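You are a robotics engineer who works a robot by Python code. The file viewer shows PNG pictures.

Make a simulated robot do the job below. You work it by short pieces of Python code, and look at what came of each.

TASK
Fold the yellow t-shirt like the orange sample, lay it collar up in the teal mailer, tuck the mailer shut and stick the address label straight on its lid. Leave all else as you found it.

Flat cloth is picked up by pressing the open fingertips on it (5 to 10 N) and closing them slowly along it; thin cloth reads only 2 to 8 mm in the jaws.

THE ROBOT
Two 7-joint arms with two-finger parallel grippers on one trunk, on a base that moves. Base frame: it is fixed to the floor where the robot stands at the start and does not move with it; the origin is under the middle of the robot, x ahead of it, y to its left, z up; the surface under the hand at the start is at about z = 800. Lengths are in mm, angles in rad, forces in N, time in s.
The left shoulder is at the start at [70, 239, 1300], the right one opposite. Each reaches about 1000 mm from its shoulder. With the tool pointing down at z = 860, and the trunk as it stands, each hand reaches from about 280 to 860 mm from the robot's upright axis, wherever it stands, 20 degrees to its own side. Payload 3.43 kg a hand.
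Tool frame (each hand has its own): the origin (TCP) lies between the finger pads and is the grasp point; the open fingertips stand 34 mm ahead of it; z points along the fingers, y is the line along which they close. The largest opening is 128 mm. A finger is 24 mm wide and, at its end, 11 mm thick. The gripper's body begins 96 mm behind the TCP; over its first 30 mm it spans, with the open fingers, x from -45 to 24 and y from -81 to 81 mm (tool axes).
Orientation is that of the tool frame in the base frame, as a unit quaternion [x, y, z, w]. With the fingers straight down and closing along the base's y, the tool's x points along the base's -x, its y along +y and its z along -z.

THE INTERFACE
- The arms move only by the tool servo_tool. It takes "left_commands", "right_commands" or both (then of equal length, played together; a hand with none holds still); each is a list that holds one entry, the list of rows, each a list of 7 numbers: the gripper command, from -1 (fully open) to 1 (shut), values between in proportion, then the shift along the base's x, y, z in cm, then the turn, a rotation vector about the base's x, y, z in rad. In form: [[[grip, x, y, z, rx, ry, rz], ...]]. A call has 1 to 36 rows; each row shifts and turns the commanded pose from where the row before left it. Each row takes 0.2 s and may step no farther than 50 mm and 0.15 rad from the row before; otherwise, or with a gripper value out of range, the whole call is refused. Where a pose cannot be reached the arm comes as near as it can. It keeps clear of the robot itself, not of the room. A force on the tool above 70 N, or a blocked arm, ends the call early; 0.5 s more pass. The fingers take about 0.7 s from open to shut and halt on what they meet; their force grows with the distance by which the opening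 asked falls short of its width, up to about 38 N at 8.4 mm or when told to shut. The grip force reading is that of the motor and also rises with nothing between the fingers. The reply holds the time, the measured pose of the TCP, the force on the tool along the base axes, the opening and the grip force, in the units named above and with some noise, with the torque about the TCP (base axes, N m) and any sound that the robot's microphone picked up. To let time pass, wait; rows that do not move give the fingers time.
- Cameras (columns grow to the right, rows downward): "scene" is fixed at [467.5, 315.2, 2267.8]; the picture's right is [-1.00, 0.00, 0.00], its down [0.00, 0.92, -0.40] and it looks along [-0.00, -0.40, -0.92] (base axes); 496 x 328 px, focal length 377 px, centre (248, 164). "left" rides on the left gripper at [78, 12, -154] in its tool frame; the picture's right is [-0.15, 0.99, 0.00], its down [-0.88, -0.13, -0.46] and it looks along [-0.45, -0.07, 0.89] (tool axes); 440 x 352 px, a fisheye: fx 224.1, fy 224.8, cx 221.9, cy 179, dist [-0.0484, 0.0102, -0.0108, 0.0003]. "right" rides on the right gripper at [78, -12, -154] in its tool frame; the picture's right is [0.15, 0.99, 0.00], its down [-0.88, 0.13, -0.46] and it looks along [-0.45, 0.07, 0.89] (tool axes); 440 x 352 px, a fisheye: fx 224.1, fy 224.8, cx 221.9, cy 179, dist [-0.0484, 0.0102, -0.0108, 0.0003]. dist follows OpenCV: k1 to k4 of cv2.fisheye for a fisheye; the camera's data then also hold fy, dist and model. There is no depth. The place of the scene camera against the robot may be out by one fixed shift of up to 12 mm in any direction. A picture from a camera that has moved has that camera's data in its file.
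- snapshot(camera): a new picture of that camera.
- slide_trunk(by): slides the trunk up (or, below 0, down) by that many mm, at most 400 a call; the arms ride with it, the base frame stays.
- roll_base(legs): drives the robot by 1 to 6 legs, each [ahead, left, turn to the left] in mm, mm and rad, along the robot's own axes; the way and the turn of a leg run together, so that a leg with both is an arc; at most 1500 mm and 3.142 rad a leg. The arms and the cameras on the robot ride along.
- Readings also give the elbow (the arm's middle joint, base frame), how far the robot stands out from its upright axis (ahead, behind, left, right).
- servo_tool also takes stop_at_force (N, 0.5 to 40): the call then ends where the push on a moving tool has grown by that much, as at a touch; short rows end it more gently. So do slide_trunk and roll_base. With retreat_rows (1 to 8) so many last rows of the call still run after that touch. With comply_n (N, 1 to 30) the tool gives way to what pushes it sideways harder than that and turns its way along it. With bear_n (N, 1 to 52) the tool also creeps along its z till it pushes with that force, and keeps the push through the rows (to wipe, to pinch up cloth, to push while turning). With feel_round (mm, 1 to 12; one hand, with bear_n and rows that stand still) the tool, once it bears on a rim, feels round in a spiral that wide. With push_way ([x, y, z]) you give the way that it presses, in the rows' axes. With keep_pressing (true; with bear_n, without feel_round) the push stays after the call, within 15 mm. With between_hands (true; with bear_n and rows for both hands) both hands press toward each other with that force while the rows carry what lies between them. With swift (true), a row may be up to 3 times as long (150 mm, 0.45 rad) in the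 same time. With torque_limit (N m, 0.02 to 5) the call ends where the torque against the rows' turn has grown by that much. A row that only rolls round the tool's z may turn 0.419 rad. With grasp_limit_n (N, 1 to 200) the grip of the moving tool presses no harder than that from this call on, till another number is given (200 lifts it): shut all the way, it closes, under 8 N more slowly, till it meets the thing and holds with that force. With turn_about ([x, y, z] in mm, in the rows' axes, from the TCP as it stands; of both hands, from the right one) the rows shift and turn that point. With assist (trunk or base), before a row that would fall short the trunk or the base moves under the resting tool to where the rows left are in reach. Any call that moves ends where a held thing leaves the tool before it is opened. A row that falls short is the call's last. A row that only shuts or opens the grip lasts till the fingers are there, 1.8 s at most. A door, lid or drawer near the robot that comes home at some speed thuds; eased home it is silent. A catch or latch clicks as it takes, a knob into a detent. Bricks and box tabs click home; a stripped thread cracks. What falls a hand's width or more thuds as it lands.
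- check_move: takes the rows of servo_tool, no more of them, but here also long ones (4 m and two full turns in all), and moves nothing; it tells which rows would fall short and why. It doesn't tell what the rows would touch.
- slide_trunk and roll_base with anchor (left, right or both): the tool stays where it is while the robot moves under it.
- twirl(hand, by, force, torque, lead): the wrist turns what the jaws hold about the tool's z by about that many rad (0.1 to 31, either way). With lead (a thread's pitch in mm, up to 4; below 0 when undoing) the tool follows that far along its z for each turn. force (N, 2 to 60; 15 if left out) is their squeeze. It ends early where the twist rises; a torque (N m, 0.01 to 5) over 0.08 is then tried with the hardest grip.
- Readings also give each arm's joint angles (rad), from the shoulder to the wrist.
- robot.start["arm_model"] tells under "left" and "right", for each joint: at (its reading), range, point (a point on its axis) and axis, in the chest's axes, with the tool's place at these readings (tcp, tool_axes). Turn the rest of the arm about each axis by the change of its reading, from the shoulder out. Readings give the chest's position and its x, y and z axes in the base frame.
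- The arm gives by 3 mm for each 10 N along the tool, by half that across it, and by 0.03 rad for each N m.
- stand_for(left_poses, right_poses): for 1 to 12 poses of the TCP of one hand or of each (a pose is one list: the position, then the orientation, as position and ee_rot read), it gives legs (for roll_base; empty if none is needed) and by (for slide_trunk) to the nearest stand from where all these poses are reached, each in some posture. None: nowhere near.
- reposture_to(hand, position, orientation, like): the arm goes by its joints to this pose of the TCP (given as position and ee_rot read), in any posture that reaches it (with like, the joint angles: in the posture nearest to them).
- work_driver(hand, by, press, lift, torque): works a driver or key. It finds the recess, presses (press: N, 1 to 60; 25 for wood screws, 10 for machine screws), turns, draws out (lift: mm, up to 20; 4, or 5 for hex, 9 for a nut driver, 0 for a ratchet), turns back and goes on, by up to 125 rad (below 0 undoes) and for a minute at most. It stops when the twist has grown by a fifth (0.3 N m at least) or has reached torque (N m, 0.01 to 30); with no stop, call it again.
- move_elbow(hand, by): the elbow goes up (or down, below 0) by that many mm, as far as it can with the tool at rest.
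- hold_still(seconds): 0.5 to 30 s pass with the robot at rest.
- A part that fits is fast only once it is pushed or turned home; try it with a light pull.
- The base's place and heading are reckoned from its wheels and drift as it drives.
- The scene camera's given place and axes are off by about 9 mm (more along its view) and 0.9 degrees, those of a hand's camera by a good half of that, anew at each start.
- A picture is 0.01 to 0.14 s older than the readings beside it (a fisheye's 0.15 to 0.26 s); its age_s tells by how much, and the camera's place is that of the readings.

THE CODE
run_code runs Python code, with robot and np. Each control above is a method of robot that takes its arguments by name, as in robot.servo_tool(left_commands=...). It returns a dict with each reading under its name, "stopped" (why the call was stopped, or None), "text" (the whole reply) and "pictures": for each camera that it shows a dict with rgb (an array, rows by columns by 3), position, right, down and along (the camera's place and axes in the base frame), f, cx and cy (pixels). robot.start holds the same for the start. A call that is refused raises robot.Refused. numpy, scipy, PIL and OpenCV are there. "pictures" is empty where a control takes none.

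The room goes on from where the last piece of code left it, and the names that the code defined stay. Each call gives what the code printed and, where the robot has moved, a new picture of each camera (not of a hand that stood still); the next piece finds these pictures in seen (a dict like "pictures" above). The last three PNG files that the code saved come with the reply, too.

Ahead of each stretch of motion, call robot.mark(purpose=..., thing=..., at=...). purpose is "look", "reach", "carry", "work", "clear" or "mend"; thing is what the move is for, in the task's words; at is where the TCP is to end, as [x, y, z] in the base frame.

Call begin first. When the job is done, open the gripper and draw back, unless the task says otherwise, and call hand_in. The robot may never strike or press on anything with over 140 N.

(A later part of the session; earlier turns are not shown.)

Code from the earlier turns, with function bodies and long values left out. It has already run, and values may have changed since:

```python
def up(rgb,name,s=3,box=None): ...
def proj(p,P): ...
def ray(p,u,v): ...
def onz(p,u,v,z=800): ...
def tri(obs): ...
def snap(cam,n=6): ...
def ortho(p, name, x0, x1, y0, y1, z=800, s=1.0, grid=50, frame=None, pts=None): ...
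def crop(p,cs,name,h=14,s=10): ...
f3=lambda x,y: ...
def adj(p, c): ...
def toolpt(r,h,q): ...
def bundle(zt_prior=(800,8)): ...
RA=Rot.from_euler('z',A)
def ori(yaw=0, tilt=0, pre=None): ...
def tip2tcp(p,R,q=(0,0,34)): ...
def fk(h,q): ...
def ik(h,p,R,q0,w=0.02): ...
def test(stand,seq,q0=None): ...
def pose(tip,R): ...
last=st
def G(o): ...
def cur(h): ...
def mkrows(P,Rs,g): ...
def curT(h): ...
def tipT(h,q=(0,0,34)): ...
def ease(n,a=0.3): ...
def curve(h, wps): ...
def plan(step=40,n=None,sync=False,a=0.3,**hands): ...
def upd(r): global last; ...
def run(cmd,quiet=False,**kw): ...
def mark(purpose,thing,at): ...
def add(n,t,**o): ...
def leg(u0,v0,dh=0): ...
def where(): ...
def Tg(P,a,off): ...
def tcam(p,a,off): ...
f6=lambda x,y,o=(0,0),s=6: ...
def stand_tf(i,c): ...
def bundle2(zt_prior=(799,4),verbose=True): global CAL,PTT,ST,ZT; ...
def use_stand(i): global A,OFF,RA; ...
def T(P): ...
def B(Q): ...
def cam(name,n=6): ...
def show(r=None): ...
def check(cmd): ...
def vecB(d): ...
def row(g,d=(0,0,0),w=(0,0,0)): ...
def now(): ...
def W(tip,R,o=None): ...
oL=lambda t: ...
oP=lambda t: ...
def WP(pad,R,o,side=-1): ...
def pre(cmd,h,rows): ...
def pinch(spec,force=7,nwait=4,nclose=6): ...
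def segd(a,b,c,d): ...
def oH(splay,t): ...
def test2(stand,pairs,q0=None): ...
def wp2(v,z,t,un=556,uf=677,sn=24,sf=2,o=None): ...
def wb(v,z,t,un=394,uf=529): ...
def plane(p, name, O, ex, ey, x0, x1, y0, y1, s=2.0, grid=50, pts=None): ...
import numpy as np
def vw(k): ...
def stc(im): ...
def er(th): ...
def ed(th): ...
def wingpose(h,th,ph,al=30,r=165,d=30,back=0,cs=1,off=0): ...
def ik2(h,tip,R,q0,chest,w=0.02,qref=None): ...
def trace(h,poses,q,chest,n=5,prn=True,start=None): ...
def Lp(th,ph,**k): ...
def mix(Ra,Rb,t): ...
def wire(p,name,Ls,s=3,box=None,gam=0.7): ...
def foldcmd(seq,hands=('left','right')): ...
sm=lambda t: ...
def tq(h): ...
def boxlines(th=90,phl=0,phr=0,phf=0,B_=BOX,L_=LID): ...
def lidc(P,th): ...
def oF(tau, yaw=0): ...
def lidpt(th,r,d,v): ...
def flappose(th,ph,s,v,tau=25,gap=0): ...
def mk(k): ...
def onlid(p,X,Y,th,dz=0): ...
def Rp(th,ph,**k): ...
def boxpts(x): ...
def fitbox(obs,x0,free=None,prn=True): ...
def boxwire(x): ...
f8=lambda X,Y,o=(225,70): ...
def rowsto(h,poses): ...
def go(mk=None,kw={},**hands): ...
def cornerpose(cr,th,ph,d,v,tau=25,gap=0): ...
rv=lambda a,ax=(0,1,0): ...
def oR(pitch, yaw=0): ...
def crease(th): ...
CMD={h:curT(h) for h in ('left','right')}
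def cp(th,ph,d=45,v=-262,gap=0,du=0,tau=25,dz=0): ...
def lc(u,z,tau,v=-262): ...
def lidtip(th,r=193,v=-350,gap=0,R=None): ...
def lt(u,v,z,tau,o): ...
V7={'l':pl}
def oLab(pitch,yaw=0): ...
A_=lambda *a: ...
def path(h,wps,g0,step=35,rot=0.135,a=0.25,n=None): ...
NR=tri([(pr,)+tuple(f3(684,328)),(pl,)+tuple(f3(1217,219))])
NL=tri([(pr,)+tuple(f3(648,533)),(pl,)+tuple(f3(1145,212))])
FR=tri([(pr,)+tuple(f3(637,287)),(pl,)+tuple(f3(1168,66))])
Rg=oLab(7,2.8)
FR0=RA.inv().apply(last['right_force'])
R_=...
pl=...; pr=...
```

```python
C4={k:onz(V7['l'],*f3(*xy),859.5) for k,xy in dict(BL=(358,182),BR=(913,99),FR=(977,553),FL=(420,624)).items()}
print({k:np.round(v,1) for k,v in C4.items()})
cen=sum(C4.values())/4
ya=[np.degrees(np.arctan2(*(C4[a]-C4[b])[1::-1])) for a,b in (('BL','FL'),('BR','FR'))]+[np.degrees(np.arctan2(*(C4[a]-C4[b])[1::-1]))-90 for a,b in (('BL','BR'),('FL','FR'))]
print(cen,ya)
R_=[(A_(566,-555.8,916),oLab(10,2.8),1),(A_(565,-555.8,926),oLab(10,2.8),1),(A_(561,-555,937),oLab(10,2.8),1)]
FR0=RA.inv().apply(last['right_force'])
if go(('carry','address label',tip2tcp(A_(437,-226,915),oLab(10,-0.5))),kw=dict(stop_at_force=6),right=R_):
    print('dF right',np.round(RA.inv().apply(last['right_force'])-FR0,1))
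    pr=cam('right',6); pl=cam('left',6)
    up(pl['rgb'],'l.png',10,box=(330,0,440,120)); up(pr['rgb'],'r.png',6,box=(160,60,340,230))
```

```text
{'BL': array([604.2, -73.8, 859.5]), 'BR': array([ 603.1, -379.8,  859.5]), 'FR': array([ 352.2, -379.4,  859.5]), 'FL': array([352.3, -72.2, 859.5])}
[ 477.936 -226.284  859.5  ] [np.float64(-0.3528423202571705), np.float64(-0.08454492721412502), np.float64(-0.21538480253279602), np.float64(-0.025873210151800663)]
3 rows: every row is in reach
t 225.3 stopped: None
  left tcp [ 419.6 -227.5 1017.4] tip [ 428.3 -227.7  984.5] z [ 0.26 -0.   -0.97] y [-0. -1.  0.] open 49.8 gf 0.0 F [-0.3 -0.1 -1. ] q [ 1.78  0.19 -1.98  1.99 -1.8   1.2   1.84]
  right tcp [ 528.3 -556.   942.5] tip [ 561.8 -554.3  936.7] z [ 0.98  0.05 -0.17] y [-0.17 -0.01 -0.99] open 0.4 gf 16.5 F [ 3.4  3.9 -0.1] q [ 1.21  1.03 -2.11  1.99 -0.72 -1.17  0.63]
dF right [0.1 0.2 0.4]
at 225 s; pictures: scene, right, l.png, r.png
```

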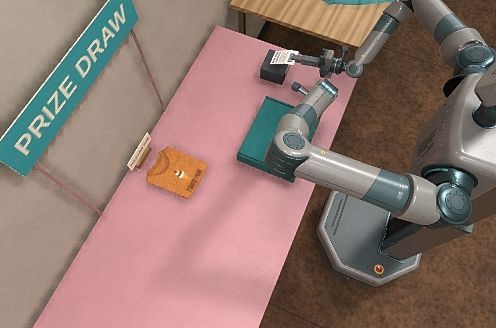

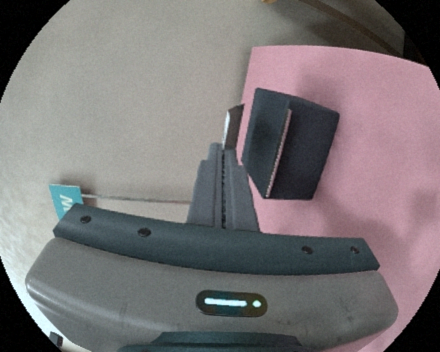

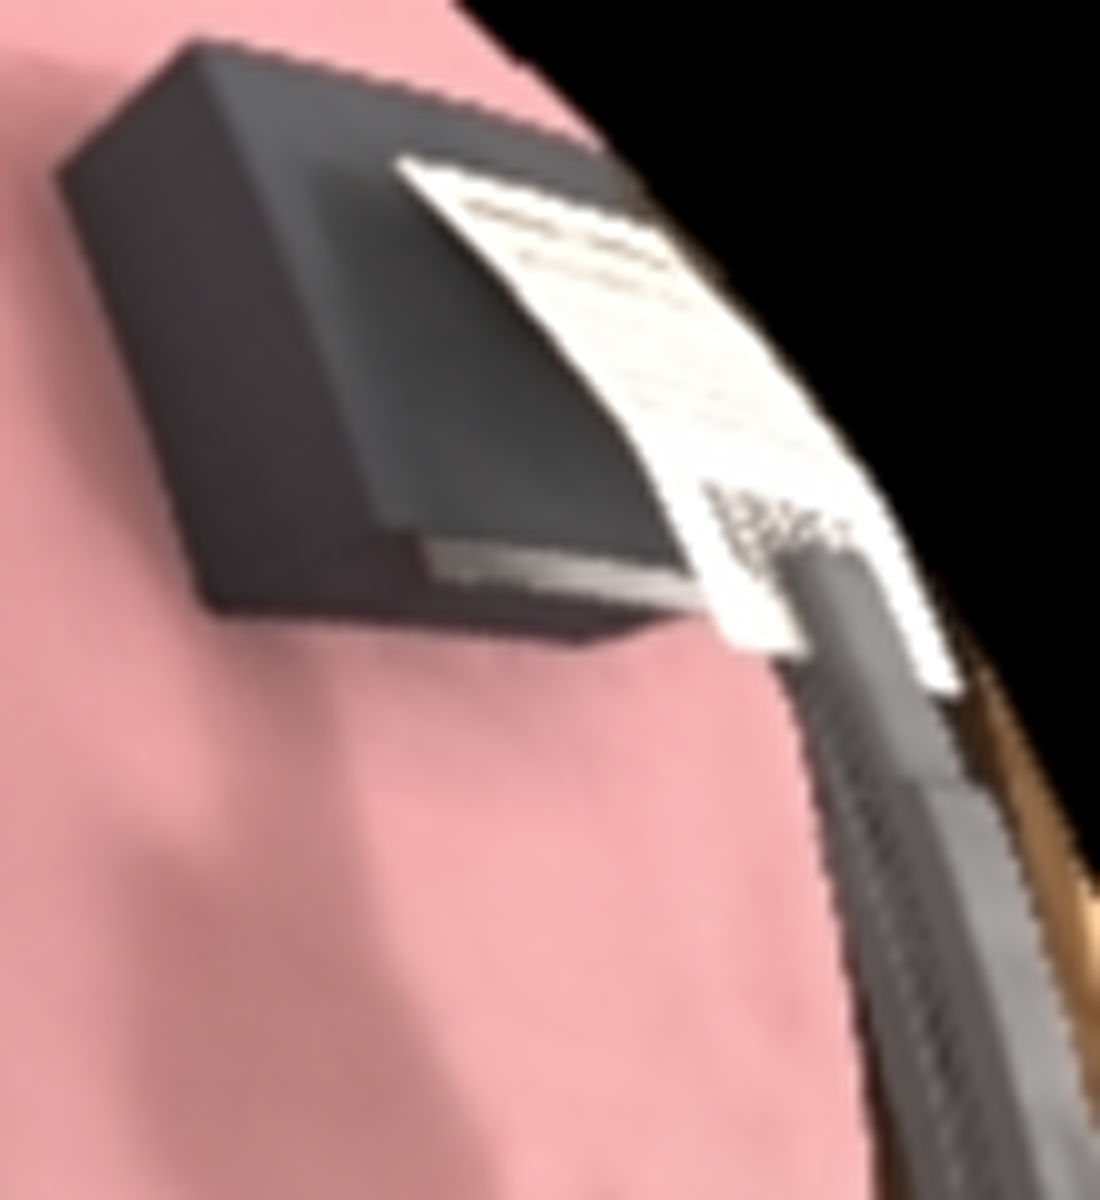

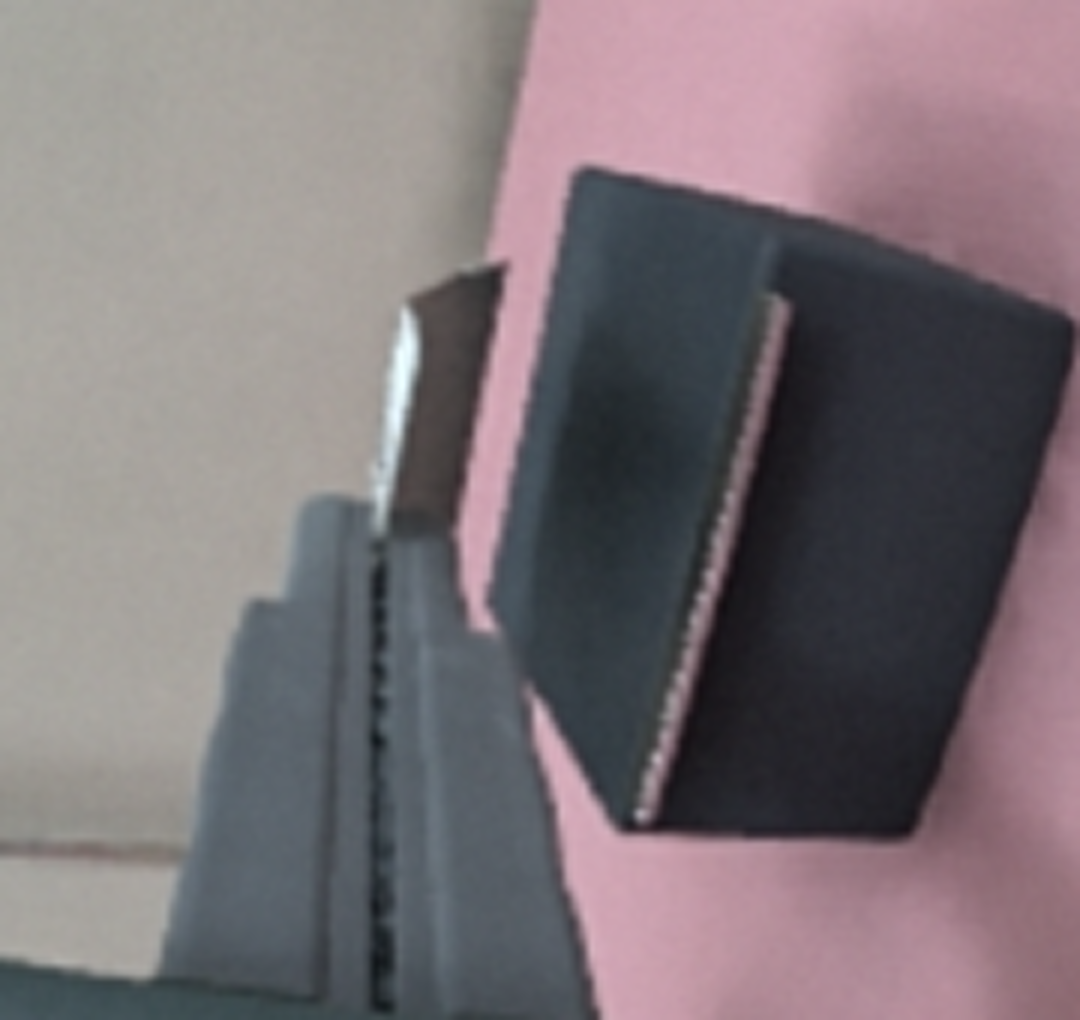

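```python
R_=path('right',[(A_(520,-480,940),oLab(10,2.0),1),(A_(462,-320,935),oLab(10,0.6),1),(A_(445,-226.3,918),oLab(10,-0.2),1)],1,step=36)
print(len(R_))
if go(('carry','address label',tip2tcp(*R_[-1][:2])),right=R_):
    pr=cam('right',8); pl=cam('left',8)
    up(pl['rgb'],'l.png',6,box=(130,30,310,200)); up(pr['rgb'],'r.png',6,box=(160,60,340,230))
```

```text
12
12 rows: every row is in reach
t 228.3 stopped: None
  left tcp [ 419.7 -226.8 1017.5] tip [ 428.4 -227.   984.6] z [ 0.26 -0.   -0.97] y [-0. -1.  0.] open 49.8 gf 0.0 F [-0.3  0.1 -1. ] q [ 1.78  0.19 -1.98  1.99 -1.8   1.2   1.84]
  right tcp [ 412.  -225.   924.6] tip [ 445.5 -225.2  918.8] z [ 0.99 -0.   -0.17] y [-0.17  0.   -0.99] open 0.4 gf 16.9 F [2.9 2.3 0. ] q [ 0.68  0.34 -1.69  2.04 -0.77 -1.76 -0.  ]
at 228 s; pictures: scene, right, l.png, r.png
```

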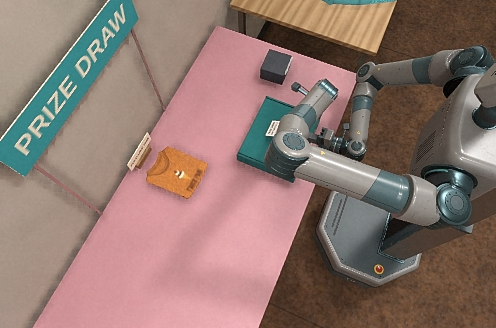

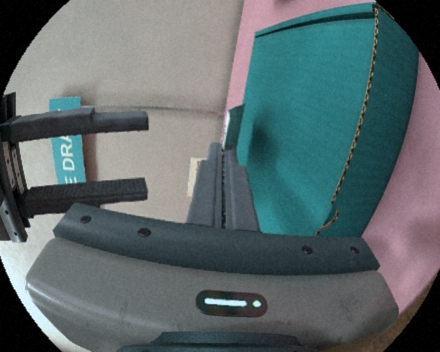

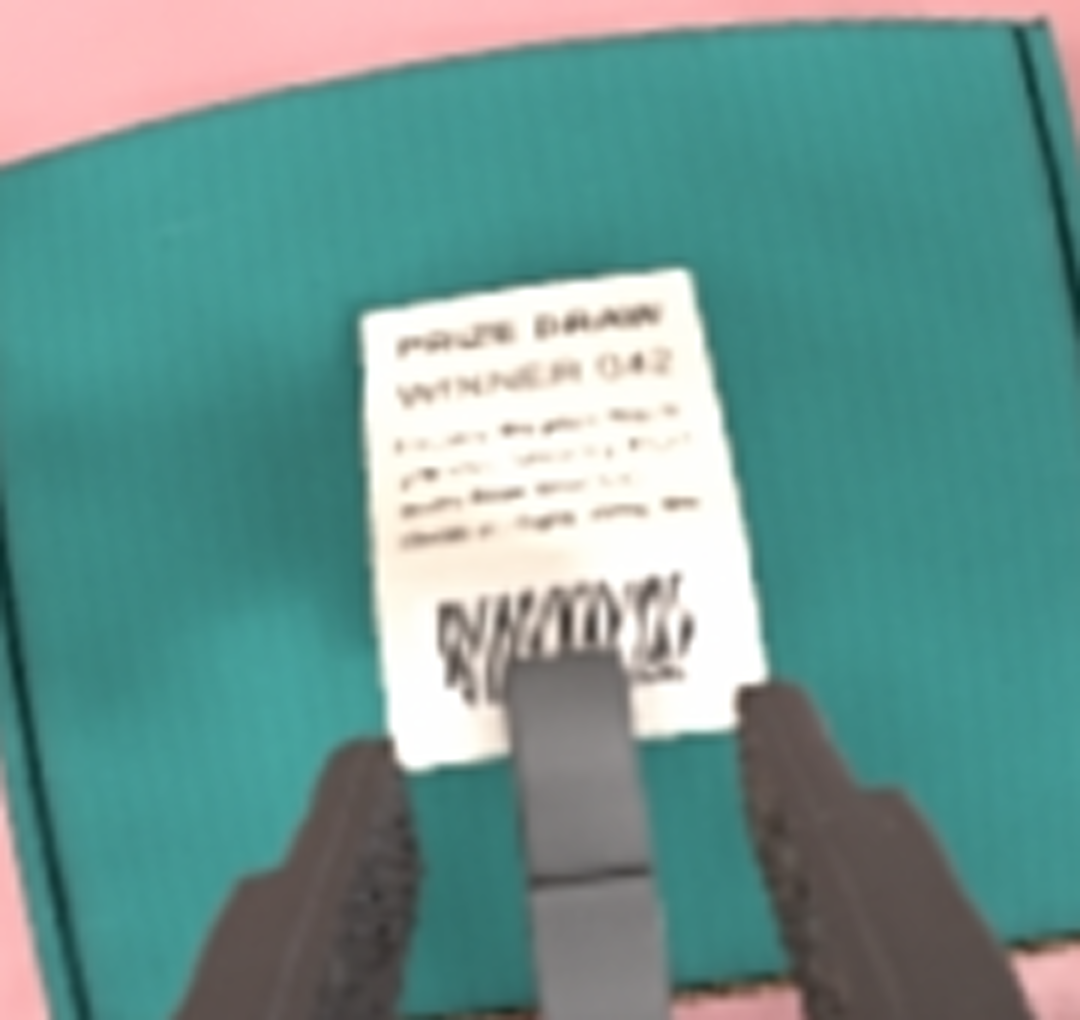

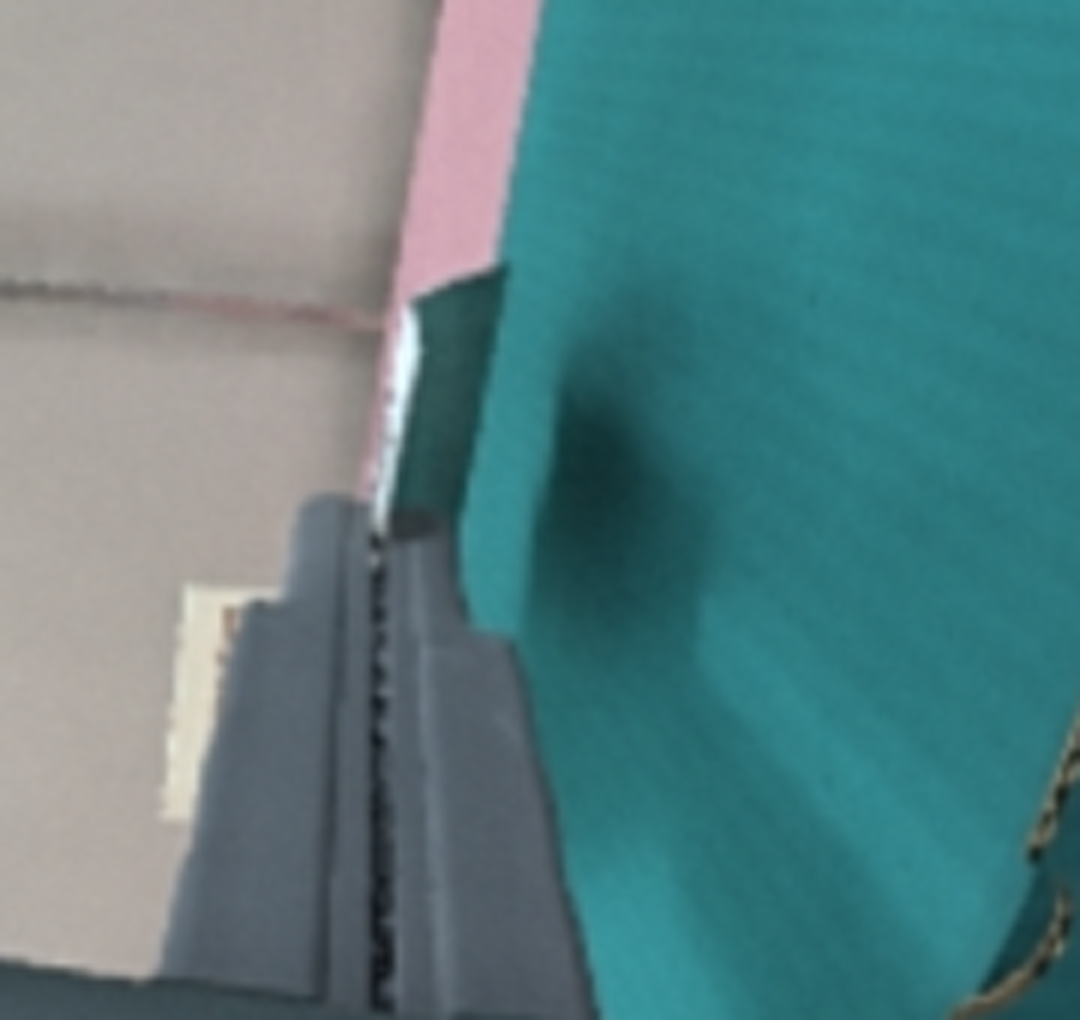

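```python
g6=lambda X,Y,o: ((X+0.5)/6-0.5+o[0],(Y+0.5)/6-0.5+o[1])
oLp=(130,30); oRp=(160,60)
FRc=tri([(pl,)+g6(689,269,oLp),(pr,)+g6(508,262,oRp)]); print(FRc)
zf=FRc[0][2]
FLc=onz(pl,*g6(363,316,oLp),zf); FR2=onz(pl,*g6(689,269,oLp),zf)
NLc=onz(pl,*g6(401,770,oLp),921.5); NRc=onz(pl,*g6(738,727,oLp),921.5)
print(np.round([FLc,FR2,NLc,NRc],1))
print('far edge yaw',np.degrees(np.arctan2(*(FLc-FR2)[1::-1]))-90,'near edge yaw',np.degrees(np.arctan2(*(NLc-NRc)[1::-1]))-90,'left edge yaw',np.degrees(np.arctan2(*(FLc-NLc)[1::-1])))
ortho(pl,'o1.png',340,620,-400,-60,z=900,s=3,grid=25)
```

```text
(array([ 527.766, -265.291,  881.319]), [array([-1.1,  0.3]), array([-0. , -1.2])])
[[ 528.2 -191.2  881.3]
 [ 528.1 -266.8  881.3]
 [ 425.6 -191.6  921.5]
 [ 425.  -259.3  921.5]]
far edge yaw -0.1218302091207164 near edge yaw -0.4931616616140104 left edge yaw 0.18647914593164758
at 228 s; pictures: o1.png
```

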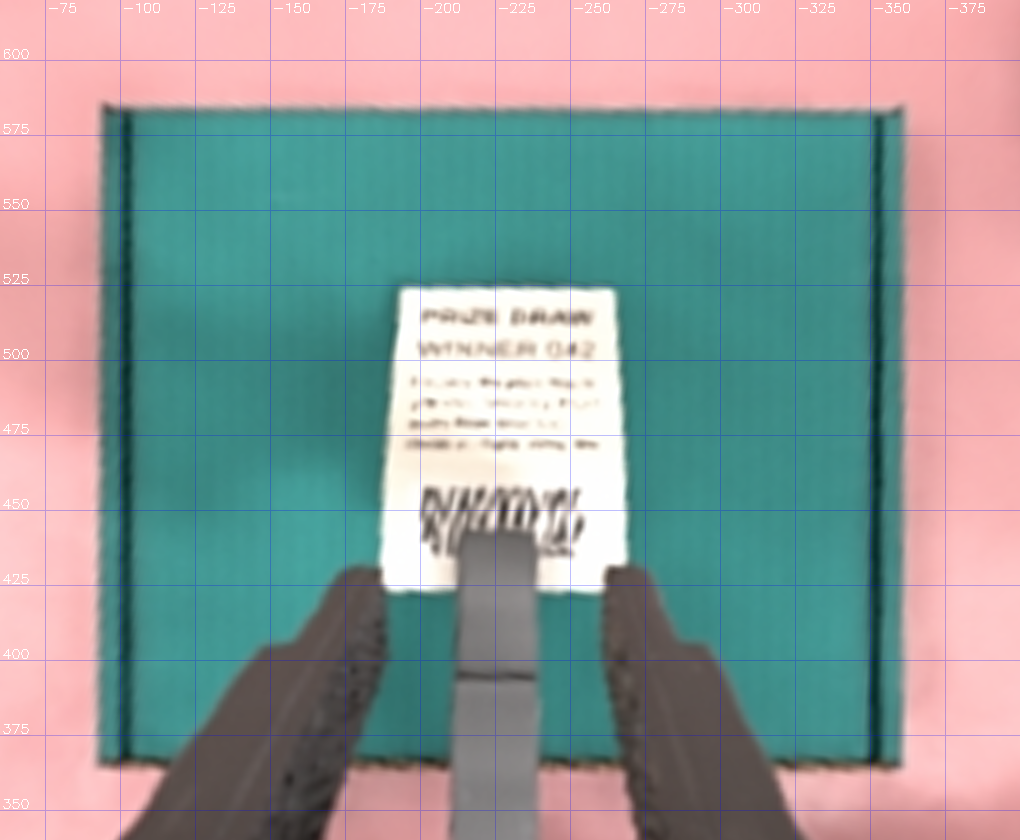

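```python
vL=-223.7
R_=[(A_(448,-224.5,913),oLab(10,-0.2),1),(A_(450.5,vL,905),oLab(10,-0.2),1),(A_(450.5,vL,898),oLab(10,-0.2),1),(A_(448.5,vL,892),oLab(10,-0.2),1),(A_(446,vL,886),oLab(10.3,-0.2),1),(A_(444.3,vL,880),oLab(10.6,-0.2),1),(A_(443.3,vL,876),oLab(11,-0.2),1),(A_(443,vL,874),oLab(11,-0.2),1)]
L_=path('left',[(A_(480,-226.5,950),oF(9),G(46)),(A_(519,-226.3,878),oF(3),G(44))],G(50),n=8)
if go(('carry','address label',tip2tcp(*R_[-1][:2])),left=L_,right=R_):
    pr=cam('right',8); pl=cam('left',8)
    up(pl['rgb'],'l.png',4,box=(90,60,360,270)); up(pr['rgb'],'r.png',6,box=(160,60,340,230))
```

```text
8 rows: every row is in reach
t 231.1 stopped: None
  left tcp [ 517.1 -226.1  911.7] tip [ 518.9 -226.3  877.8] z [ 0.05 -0.   -1.  ] y [-0. -1.  0.] open 43.9 gf 0.0 F [-0.1 -0.3 -0.6] q [ 1.56  0.13 -2.    1.44 -1.58  1.12  1.31]
  right tcp [ 410.6 -222.5  881. ] tip [ 444.  -222.7  874.5] z [ 0.98 -0.01 -0.19] y [-0.19 -0.   -0.98] open 0.4 gf 16.8 F [3.4 3.6 0.4] q [ 0.64  0.33 -1.71  1.94 -0.78 -1.71  0.07]
at 231 s; pictures: scene, right, left, l.png, r.png
```

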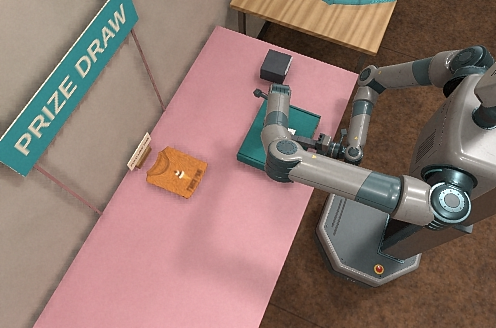

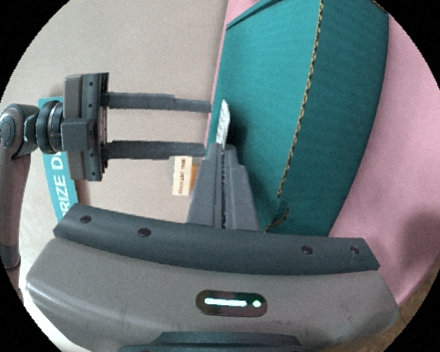

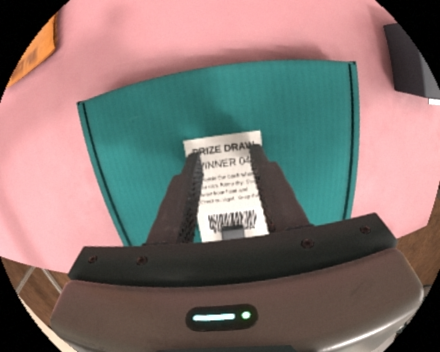

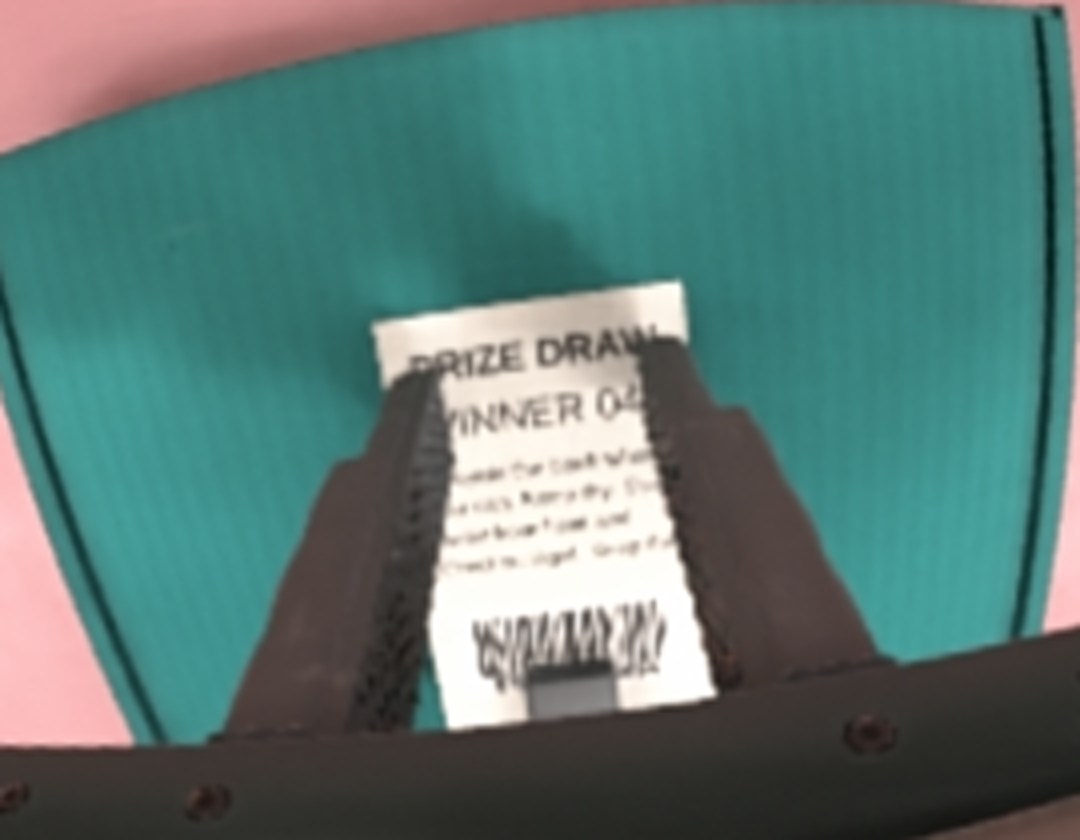

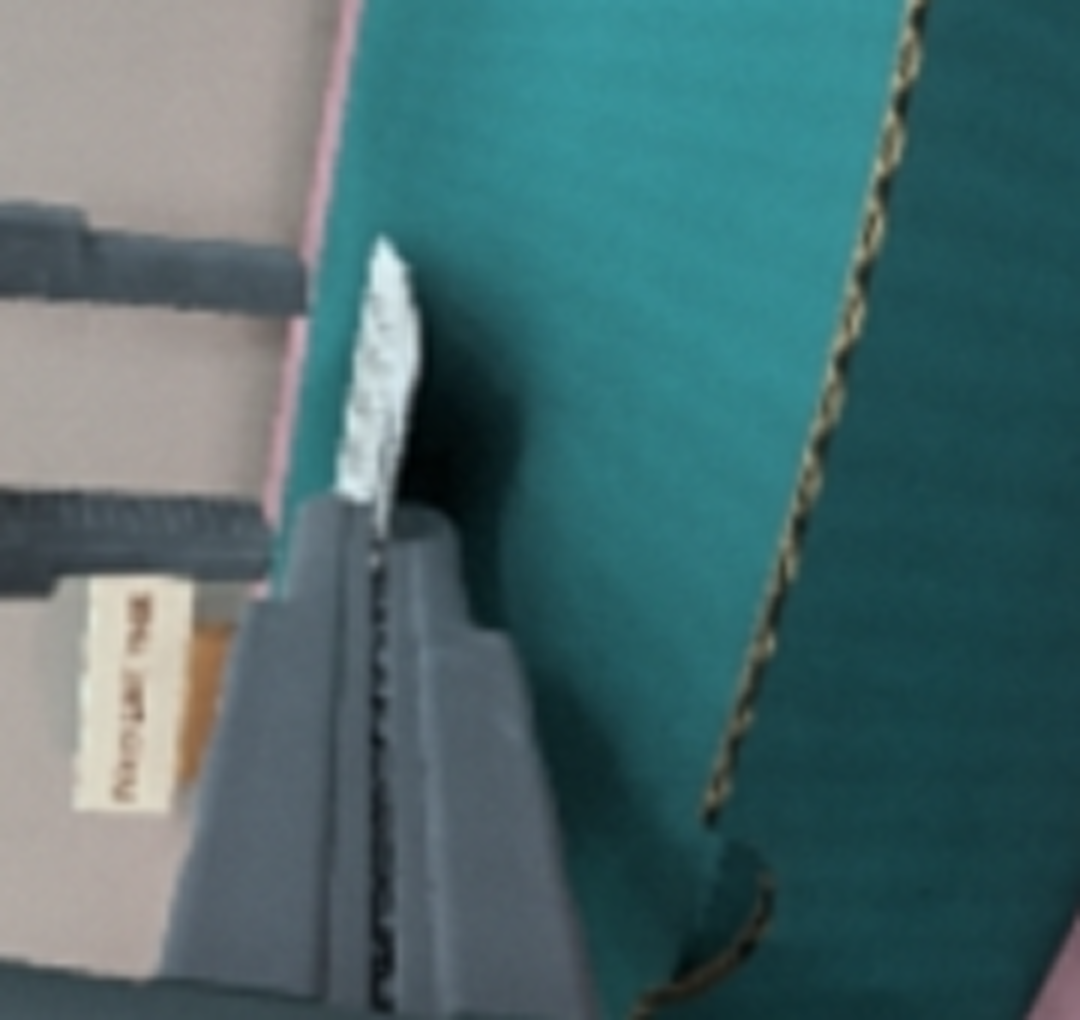

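```python
g4=lambda X,Y,o=(90,60): ((X+0.5)/4-0.5+o[0],(Y+0.5)/4-0.5+o[1])
a_,b_=onz(pl,*g4(372,324),859.5),onz(pl,*g4(682,280),859.5)
h1,h2=onz(pl,*g4(0,157),859.5),onz(pl,*g4(1030,6),859.5)
yaw=lambda a,b: np.degrees(np.arctan2(*(a-b)[1::-1]))-90
print(np.round([a_,b_,h1,h2],1),yaw(a_,b_),yaw(h1,h2))
if abs(yaw(a_,b_)-yaw(h1,h2))<1.5:
    FL0=RA.inv().apply(last['left_force'])
    L_=[(A_(520,-226,z),oF(t),G(44)) for z,t in ((870,2),(864,1),(860,0),(857.5,0),(855.5,0),(855,0))]
    if go(('work','address label',tip2tcp(*L_[-1][:2])),left=L_):
        print('dF left',np.round(RA.inv().apply(last['left_force'])-FL0,1),tq('left'))
        pr=cam('right',8); pl=cam('left',8)
        up(pl['rgb'],'l.png',4,box=(90,60,360,270)); up(pr['rgb'],'r.png',6,box=(160,60,340,230))
```

```text
[[ 537.1 -188.3  859.5]
 [ 537.1 -264.5  859.5]
 [ 603.8  -94.2  859.5]
 [ 603.9 -367.7  859.5]] -0.007835206975144615 0.023683811649760855
6 rows: every row is in reach
t 232.7 stopped: None
  left tcp [ 520.1 -226.2  893.3] tip [ 520.2 -226.3  859.3] z [ 0. -0. -1.] y [ 0. -1.  0.] open 43.9 gf 0.3 F [-1.8  1.1 10.5] q [ 1.52  0.12 -1.99  1.35 -1.53  1.14  1.23]
  right tcp [ 410.8 -223.1  880.9] tip [ 444.2 -223.3  874.5] z [ 0.98 -0.01 -0.19] y [-0.19 -0.   -0.98] open 0.4 gf 17.4 F [ 5.1  3.2 -0.6] q [ 0.64  0.33 -1.71  1.94 -0.78 -1.7   0.07]
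dF left [-1.7  1.4 11.1] [ 0.14 -0.09  0.02]
at 233 s; pictures: scene, left, l.png, r.png
```

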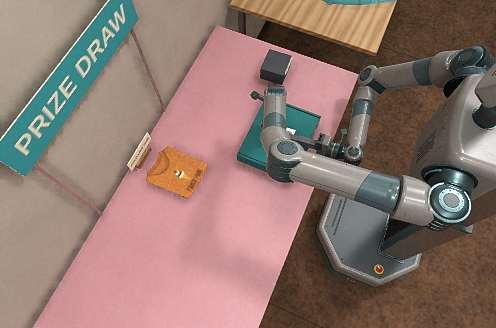

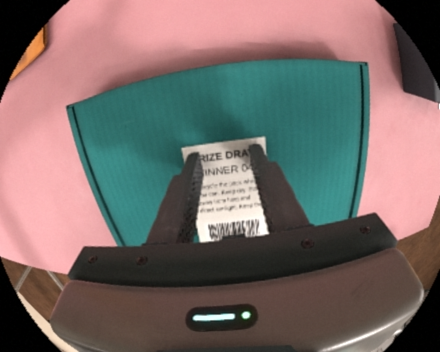

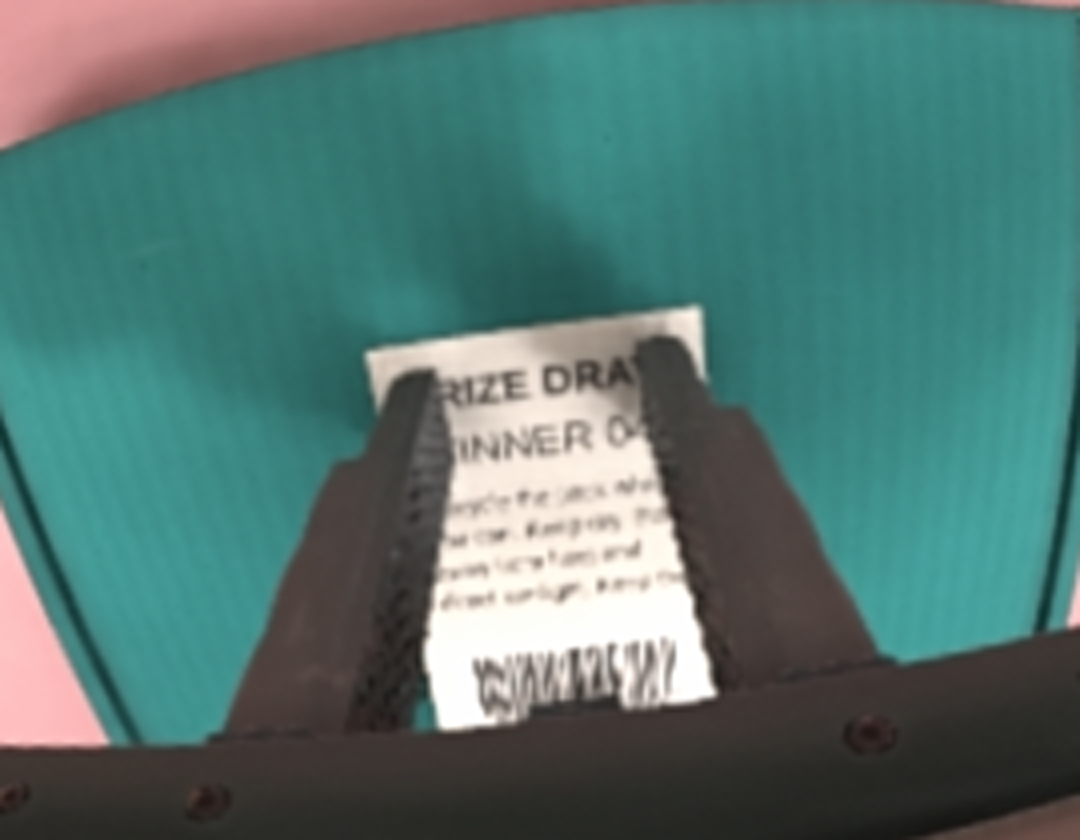

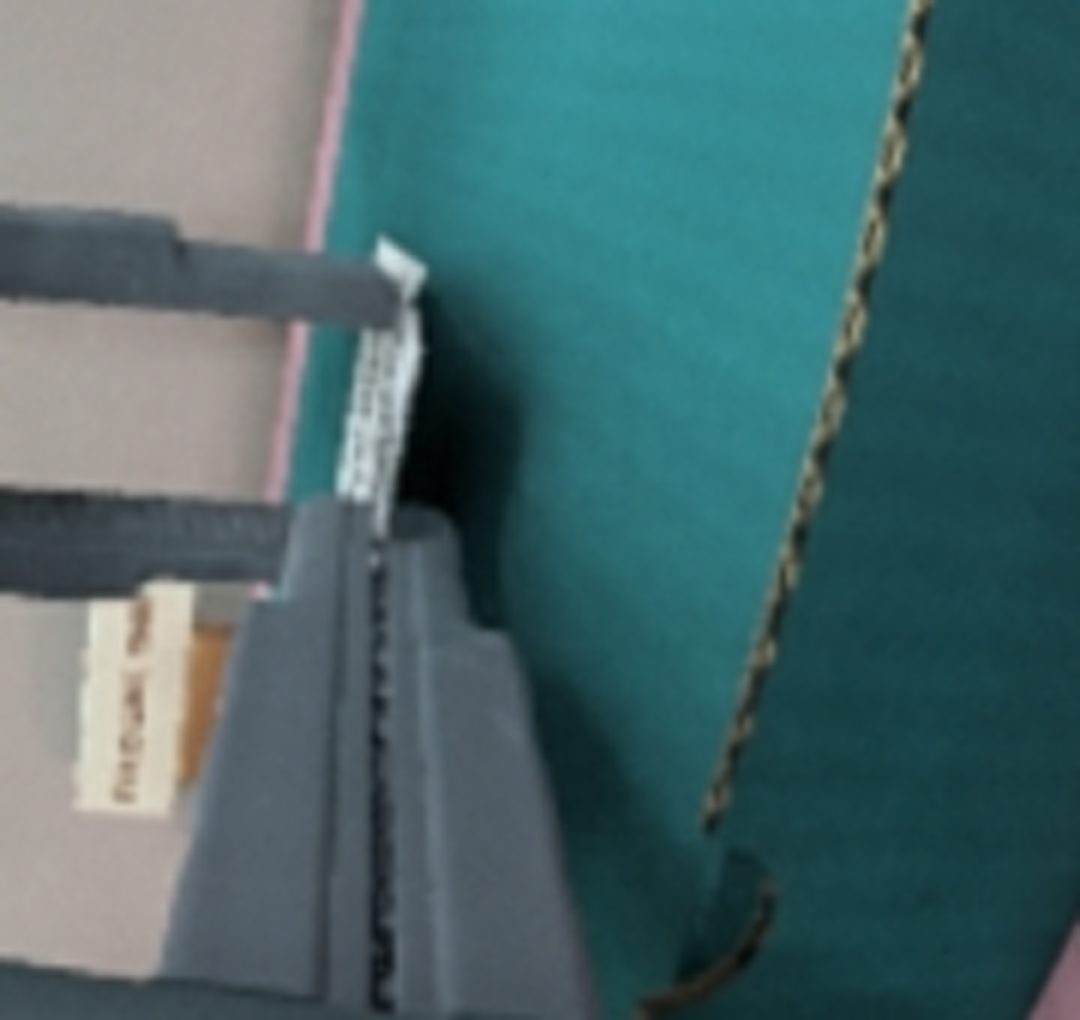

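```python
R_=[(A_(443,vL,875.5),oLab(11,-0.2),G(13)),(A_(443,vL,877),oLab(11,-0.2),G(13)),(A_(442,vL,877.3),oLab(11,-0.2),G(13)),(A_(434,vL,878),oLab(11,-0.2),G(13)),(A_(420,vL,879.5),oLab(11,0),G(13)),(A_(405,-228,883),oLab(11,1.5),G(13))]
keep=CMD['right']; CMD['right']=(tip2tcp(*R_[-1][:2]),R_[-1][1])
R_+=path('right',[(A_(378,-270,900),oLab(12,10),G(25)),(A_(360,-360,925),oLab(13,24),G(60)),(A_(362,-420,935),oLab(14,34),G(90))],G(13),a=0.15)
CMD['right']=keep
print(len(R_))
if go(('clear','address label',tip2tcp(*R_[-1][:2])),right=R_):
    pl0=cam('left',6); ps0=cam('scene',6); pr0=cam('right',6)
    mark('work','address label',(495,-226,893))
    run({'left_commands':[[row(G(44),(-6.5,0,0))]*4]},bear_n=8,keep_pressing=True)
    pr=cam('right',8); pl=cam('left',8); ps=cam('scene',6)
    ortho(pl0,'o1.png',400,640,-400,-60,z=859.5,s=3,grid=25); ortho(pl,'o2.png',400,640,-400,-60,z=859.5,s=3,grid=25)
    up(pr['rgb'],'r.png',3)
```

```text
13
13 rows: every row is in reach
t 235.9 stopped: None
  left tcp [ 520.1 -226.3  893.3] tip [ 520.2 -226.3  859.3] z [ 0. -0. -1.] y [ 0. -1.  0.] open 43.9 gf 1.0 F [-2.1  2.4 10.8] q [ 1.52  0.12 -1.99  1.34 -1.53  1.14  1.22]
  right tcp [ 334.9 -438.5  943.8] tip [ 362.2 -420.   935.6] z [ 0.8   0.54 -0.24] y [-0.2  -0.13 -0.97] open 90.2 gf 0.0 F [1.5 4.2 1.5] q [ 0.91  1.23 -2.    2.33 -1.14 -0.83  0.47]
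t 237.2 stopped: None
  left tcp [ 496.4 -227.   893.2] tip [ 496.7 -227.1  859.2] z [ 0.01 -0.   -1.  ] y [-0. -1.  0.] open 43.9 gf 0.0 F [ 4.3 -0.1  9.2] q [ 1.53  0.13 -2.    1.45 -1.57  1.13  1.31]
  right tcp [ 335.5 -438.9  943.7] tip [ 362.9 -420.4  935.5] z [ 0.8   0.54 -0.24] y [-0.2  -0.13 -0.97] open 90.2 gf 0.1 F [0.6 4.  1.6] q [ 0.91  1.23 -2.    2.33 -1.14 -0.83  0.47]
at 237 s; pictures: scene, right, left, o1.png, o2.png, r.png
```

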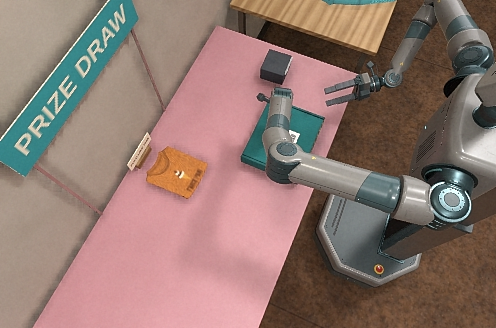

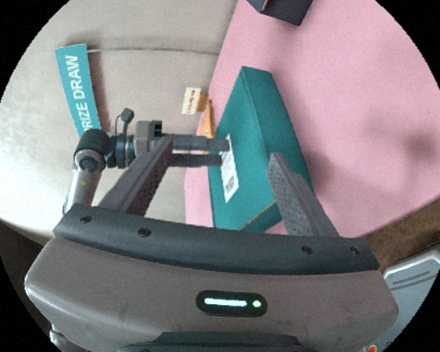

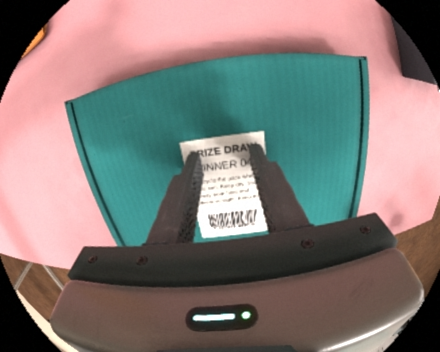

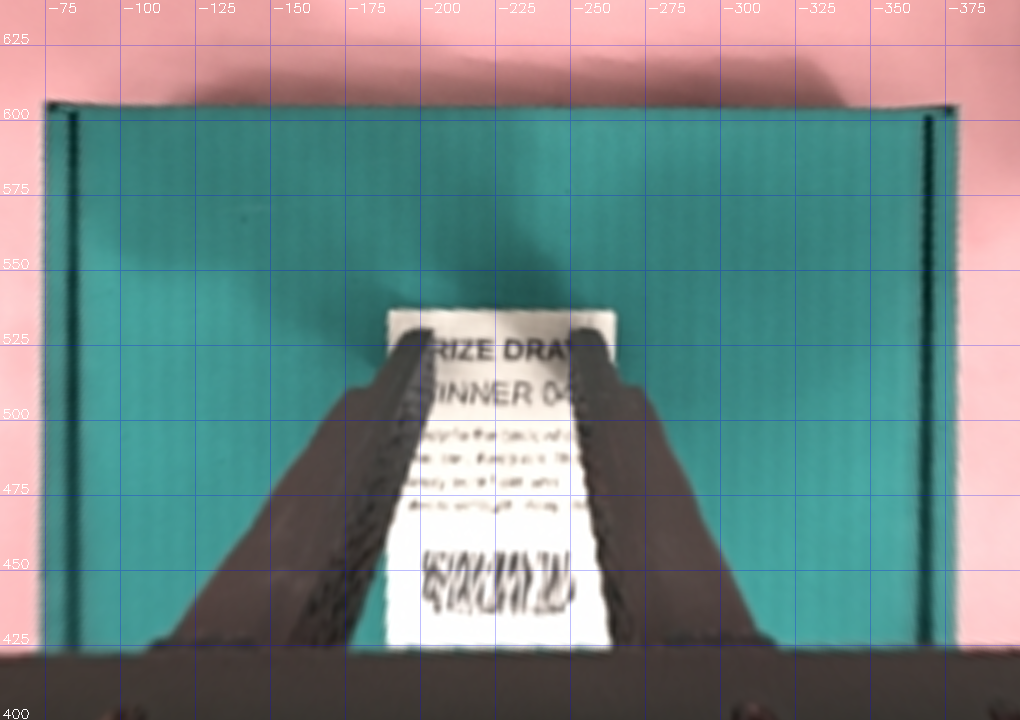

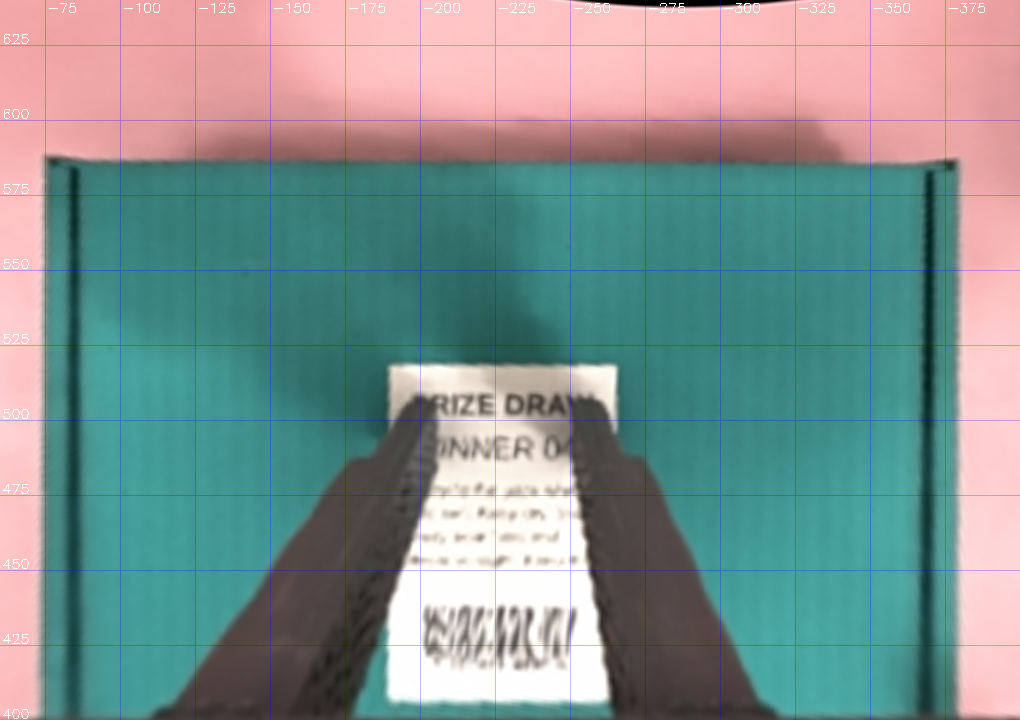

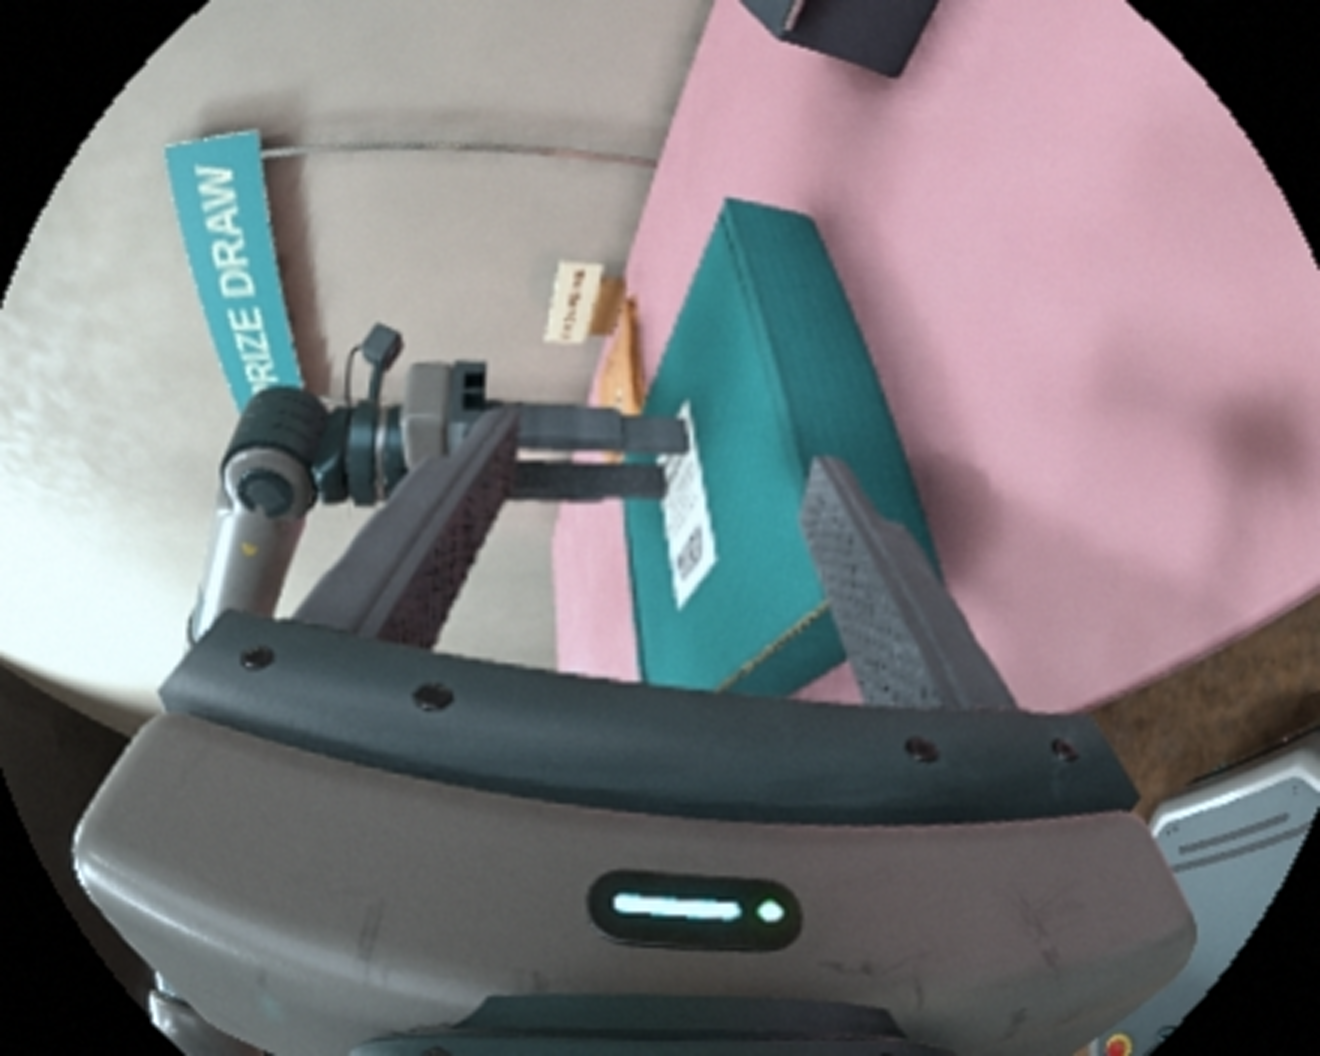

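```python
CMD['left']=(curT('left')[0]+A_(-2.3,0,-3),oF(0))
L_=[(A_(496,-227,863),oF(0),G(44)),(A_(489,-227,869),oF(0),G(44)),(A_(473,-227,870),oF(0),G(44)),(A_(463,-227,866),oF(0),G(44))]
if go(('work','address label',(463,-227,893)),left=L_):
    CMD['left']=curT('left')
    L_=[(A_(462.5,-227,z),oF(0),G(44)) for z in (860,856.5,854.5,854.3,854.3)]
    if go(None,left=L_):
        L_=[(A_(462.5,-227,861),oF(0),G(44)),(A_(456,-227,868),oF(0),G(44)),(A_(438,-227,869),oF(0),G(44)),(A_(424,-227,865),oF(0),G(44))]+[(A_(423,-227,z),oF(0),G(44)) for z in (859,855.5,853.5,853.3,853.3)]
        go(('work','address label',(423,-227,892)),left=L_)
        pr=cam('right',8); pl=cam('left',8)
        ortho(pl,'o2.png',320,620,-400,-60,z=859.5,s=3,grid=25); up(pr['rgb'],'r.png',6,box=(170,60,340,240))
```

```text
4 rows: every row is in reach
t 238.6 stopped: None
  left tcp [ 463.3 -226.8  900. ] tip [ 463.3 -227.   866. ] z [ 0.   -0.01 -1.  ] y [-0.   -1.    0.01] open 43.9 gf 0.1 F [-0.4  0.1 -0.5] q [ 1.55  0.16 -2.    1.58 -1.6   1.13  1.42]
  right tcp [ 335.8 -438.9  943.6] tip [ 363.1 -420.4  935.4] z [ 0.8   0.54 -0.24] y [-0.2  -0.13 -0.97] open 90.2 gf 0.1 F [0.7 4.3 1.6] q [ 0.91  1.23 -2.    2.33 -1.14 -0.83  0.47]
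5 rows: every row is in reach
t 239.8 stopped: None
  left tcp [ 461.8 -226.6  892.5] tip [ 462.  -226.6  858.5] z [ 0.  0. -1.] y [ 0.01 -1.   -0.  ] open 44.1 gf 0.7 F [-2.2  2.6 11.6] q [ 1.53  0.15 -2.01  1.56 -1.61  1.12  1.42]
  right tcp [ 335.3 -438.6  943.7] tip [ 362.6 -420.1  935.5] z [ 0.8   0.54 -0.24] y [-0.2  -0.13 -0.97] open 90.2 gf 0.0 F [0.9 4.  1.6] q [ 0.91  1.23 -2.    2.32 -1.14 -0.83  0.47]
9 rows: every row is in reach
t 241.6 stopped: None
  left tcp [ 422.8 -226.7  891.8] tip [ 423.  -226.7  857.8] z [ 0.01 -0.   -1.  ] y [ 0. -1.  0.] open 43.9 gf 0.0 F [-0.5  1.9 11.9] q [ 1.54  0.17 -2.02  1.7  -1.68  1.12  1.56]
  right tcp [ 335.2 -438.5  943.7] tip [ 362.6 -420.   935.5] z [ 0.8   0.54 -0.24] y [-0.2  -0.13 -0.97] open 90.2 gf 0.1 F [0.8 3.3 1.6] q [ 0.91  1.23 -2.    2.32 -1.14 -0.83  0.47]
at 242 s; pictures: scene, left, o2.png, r.png
```

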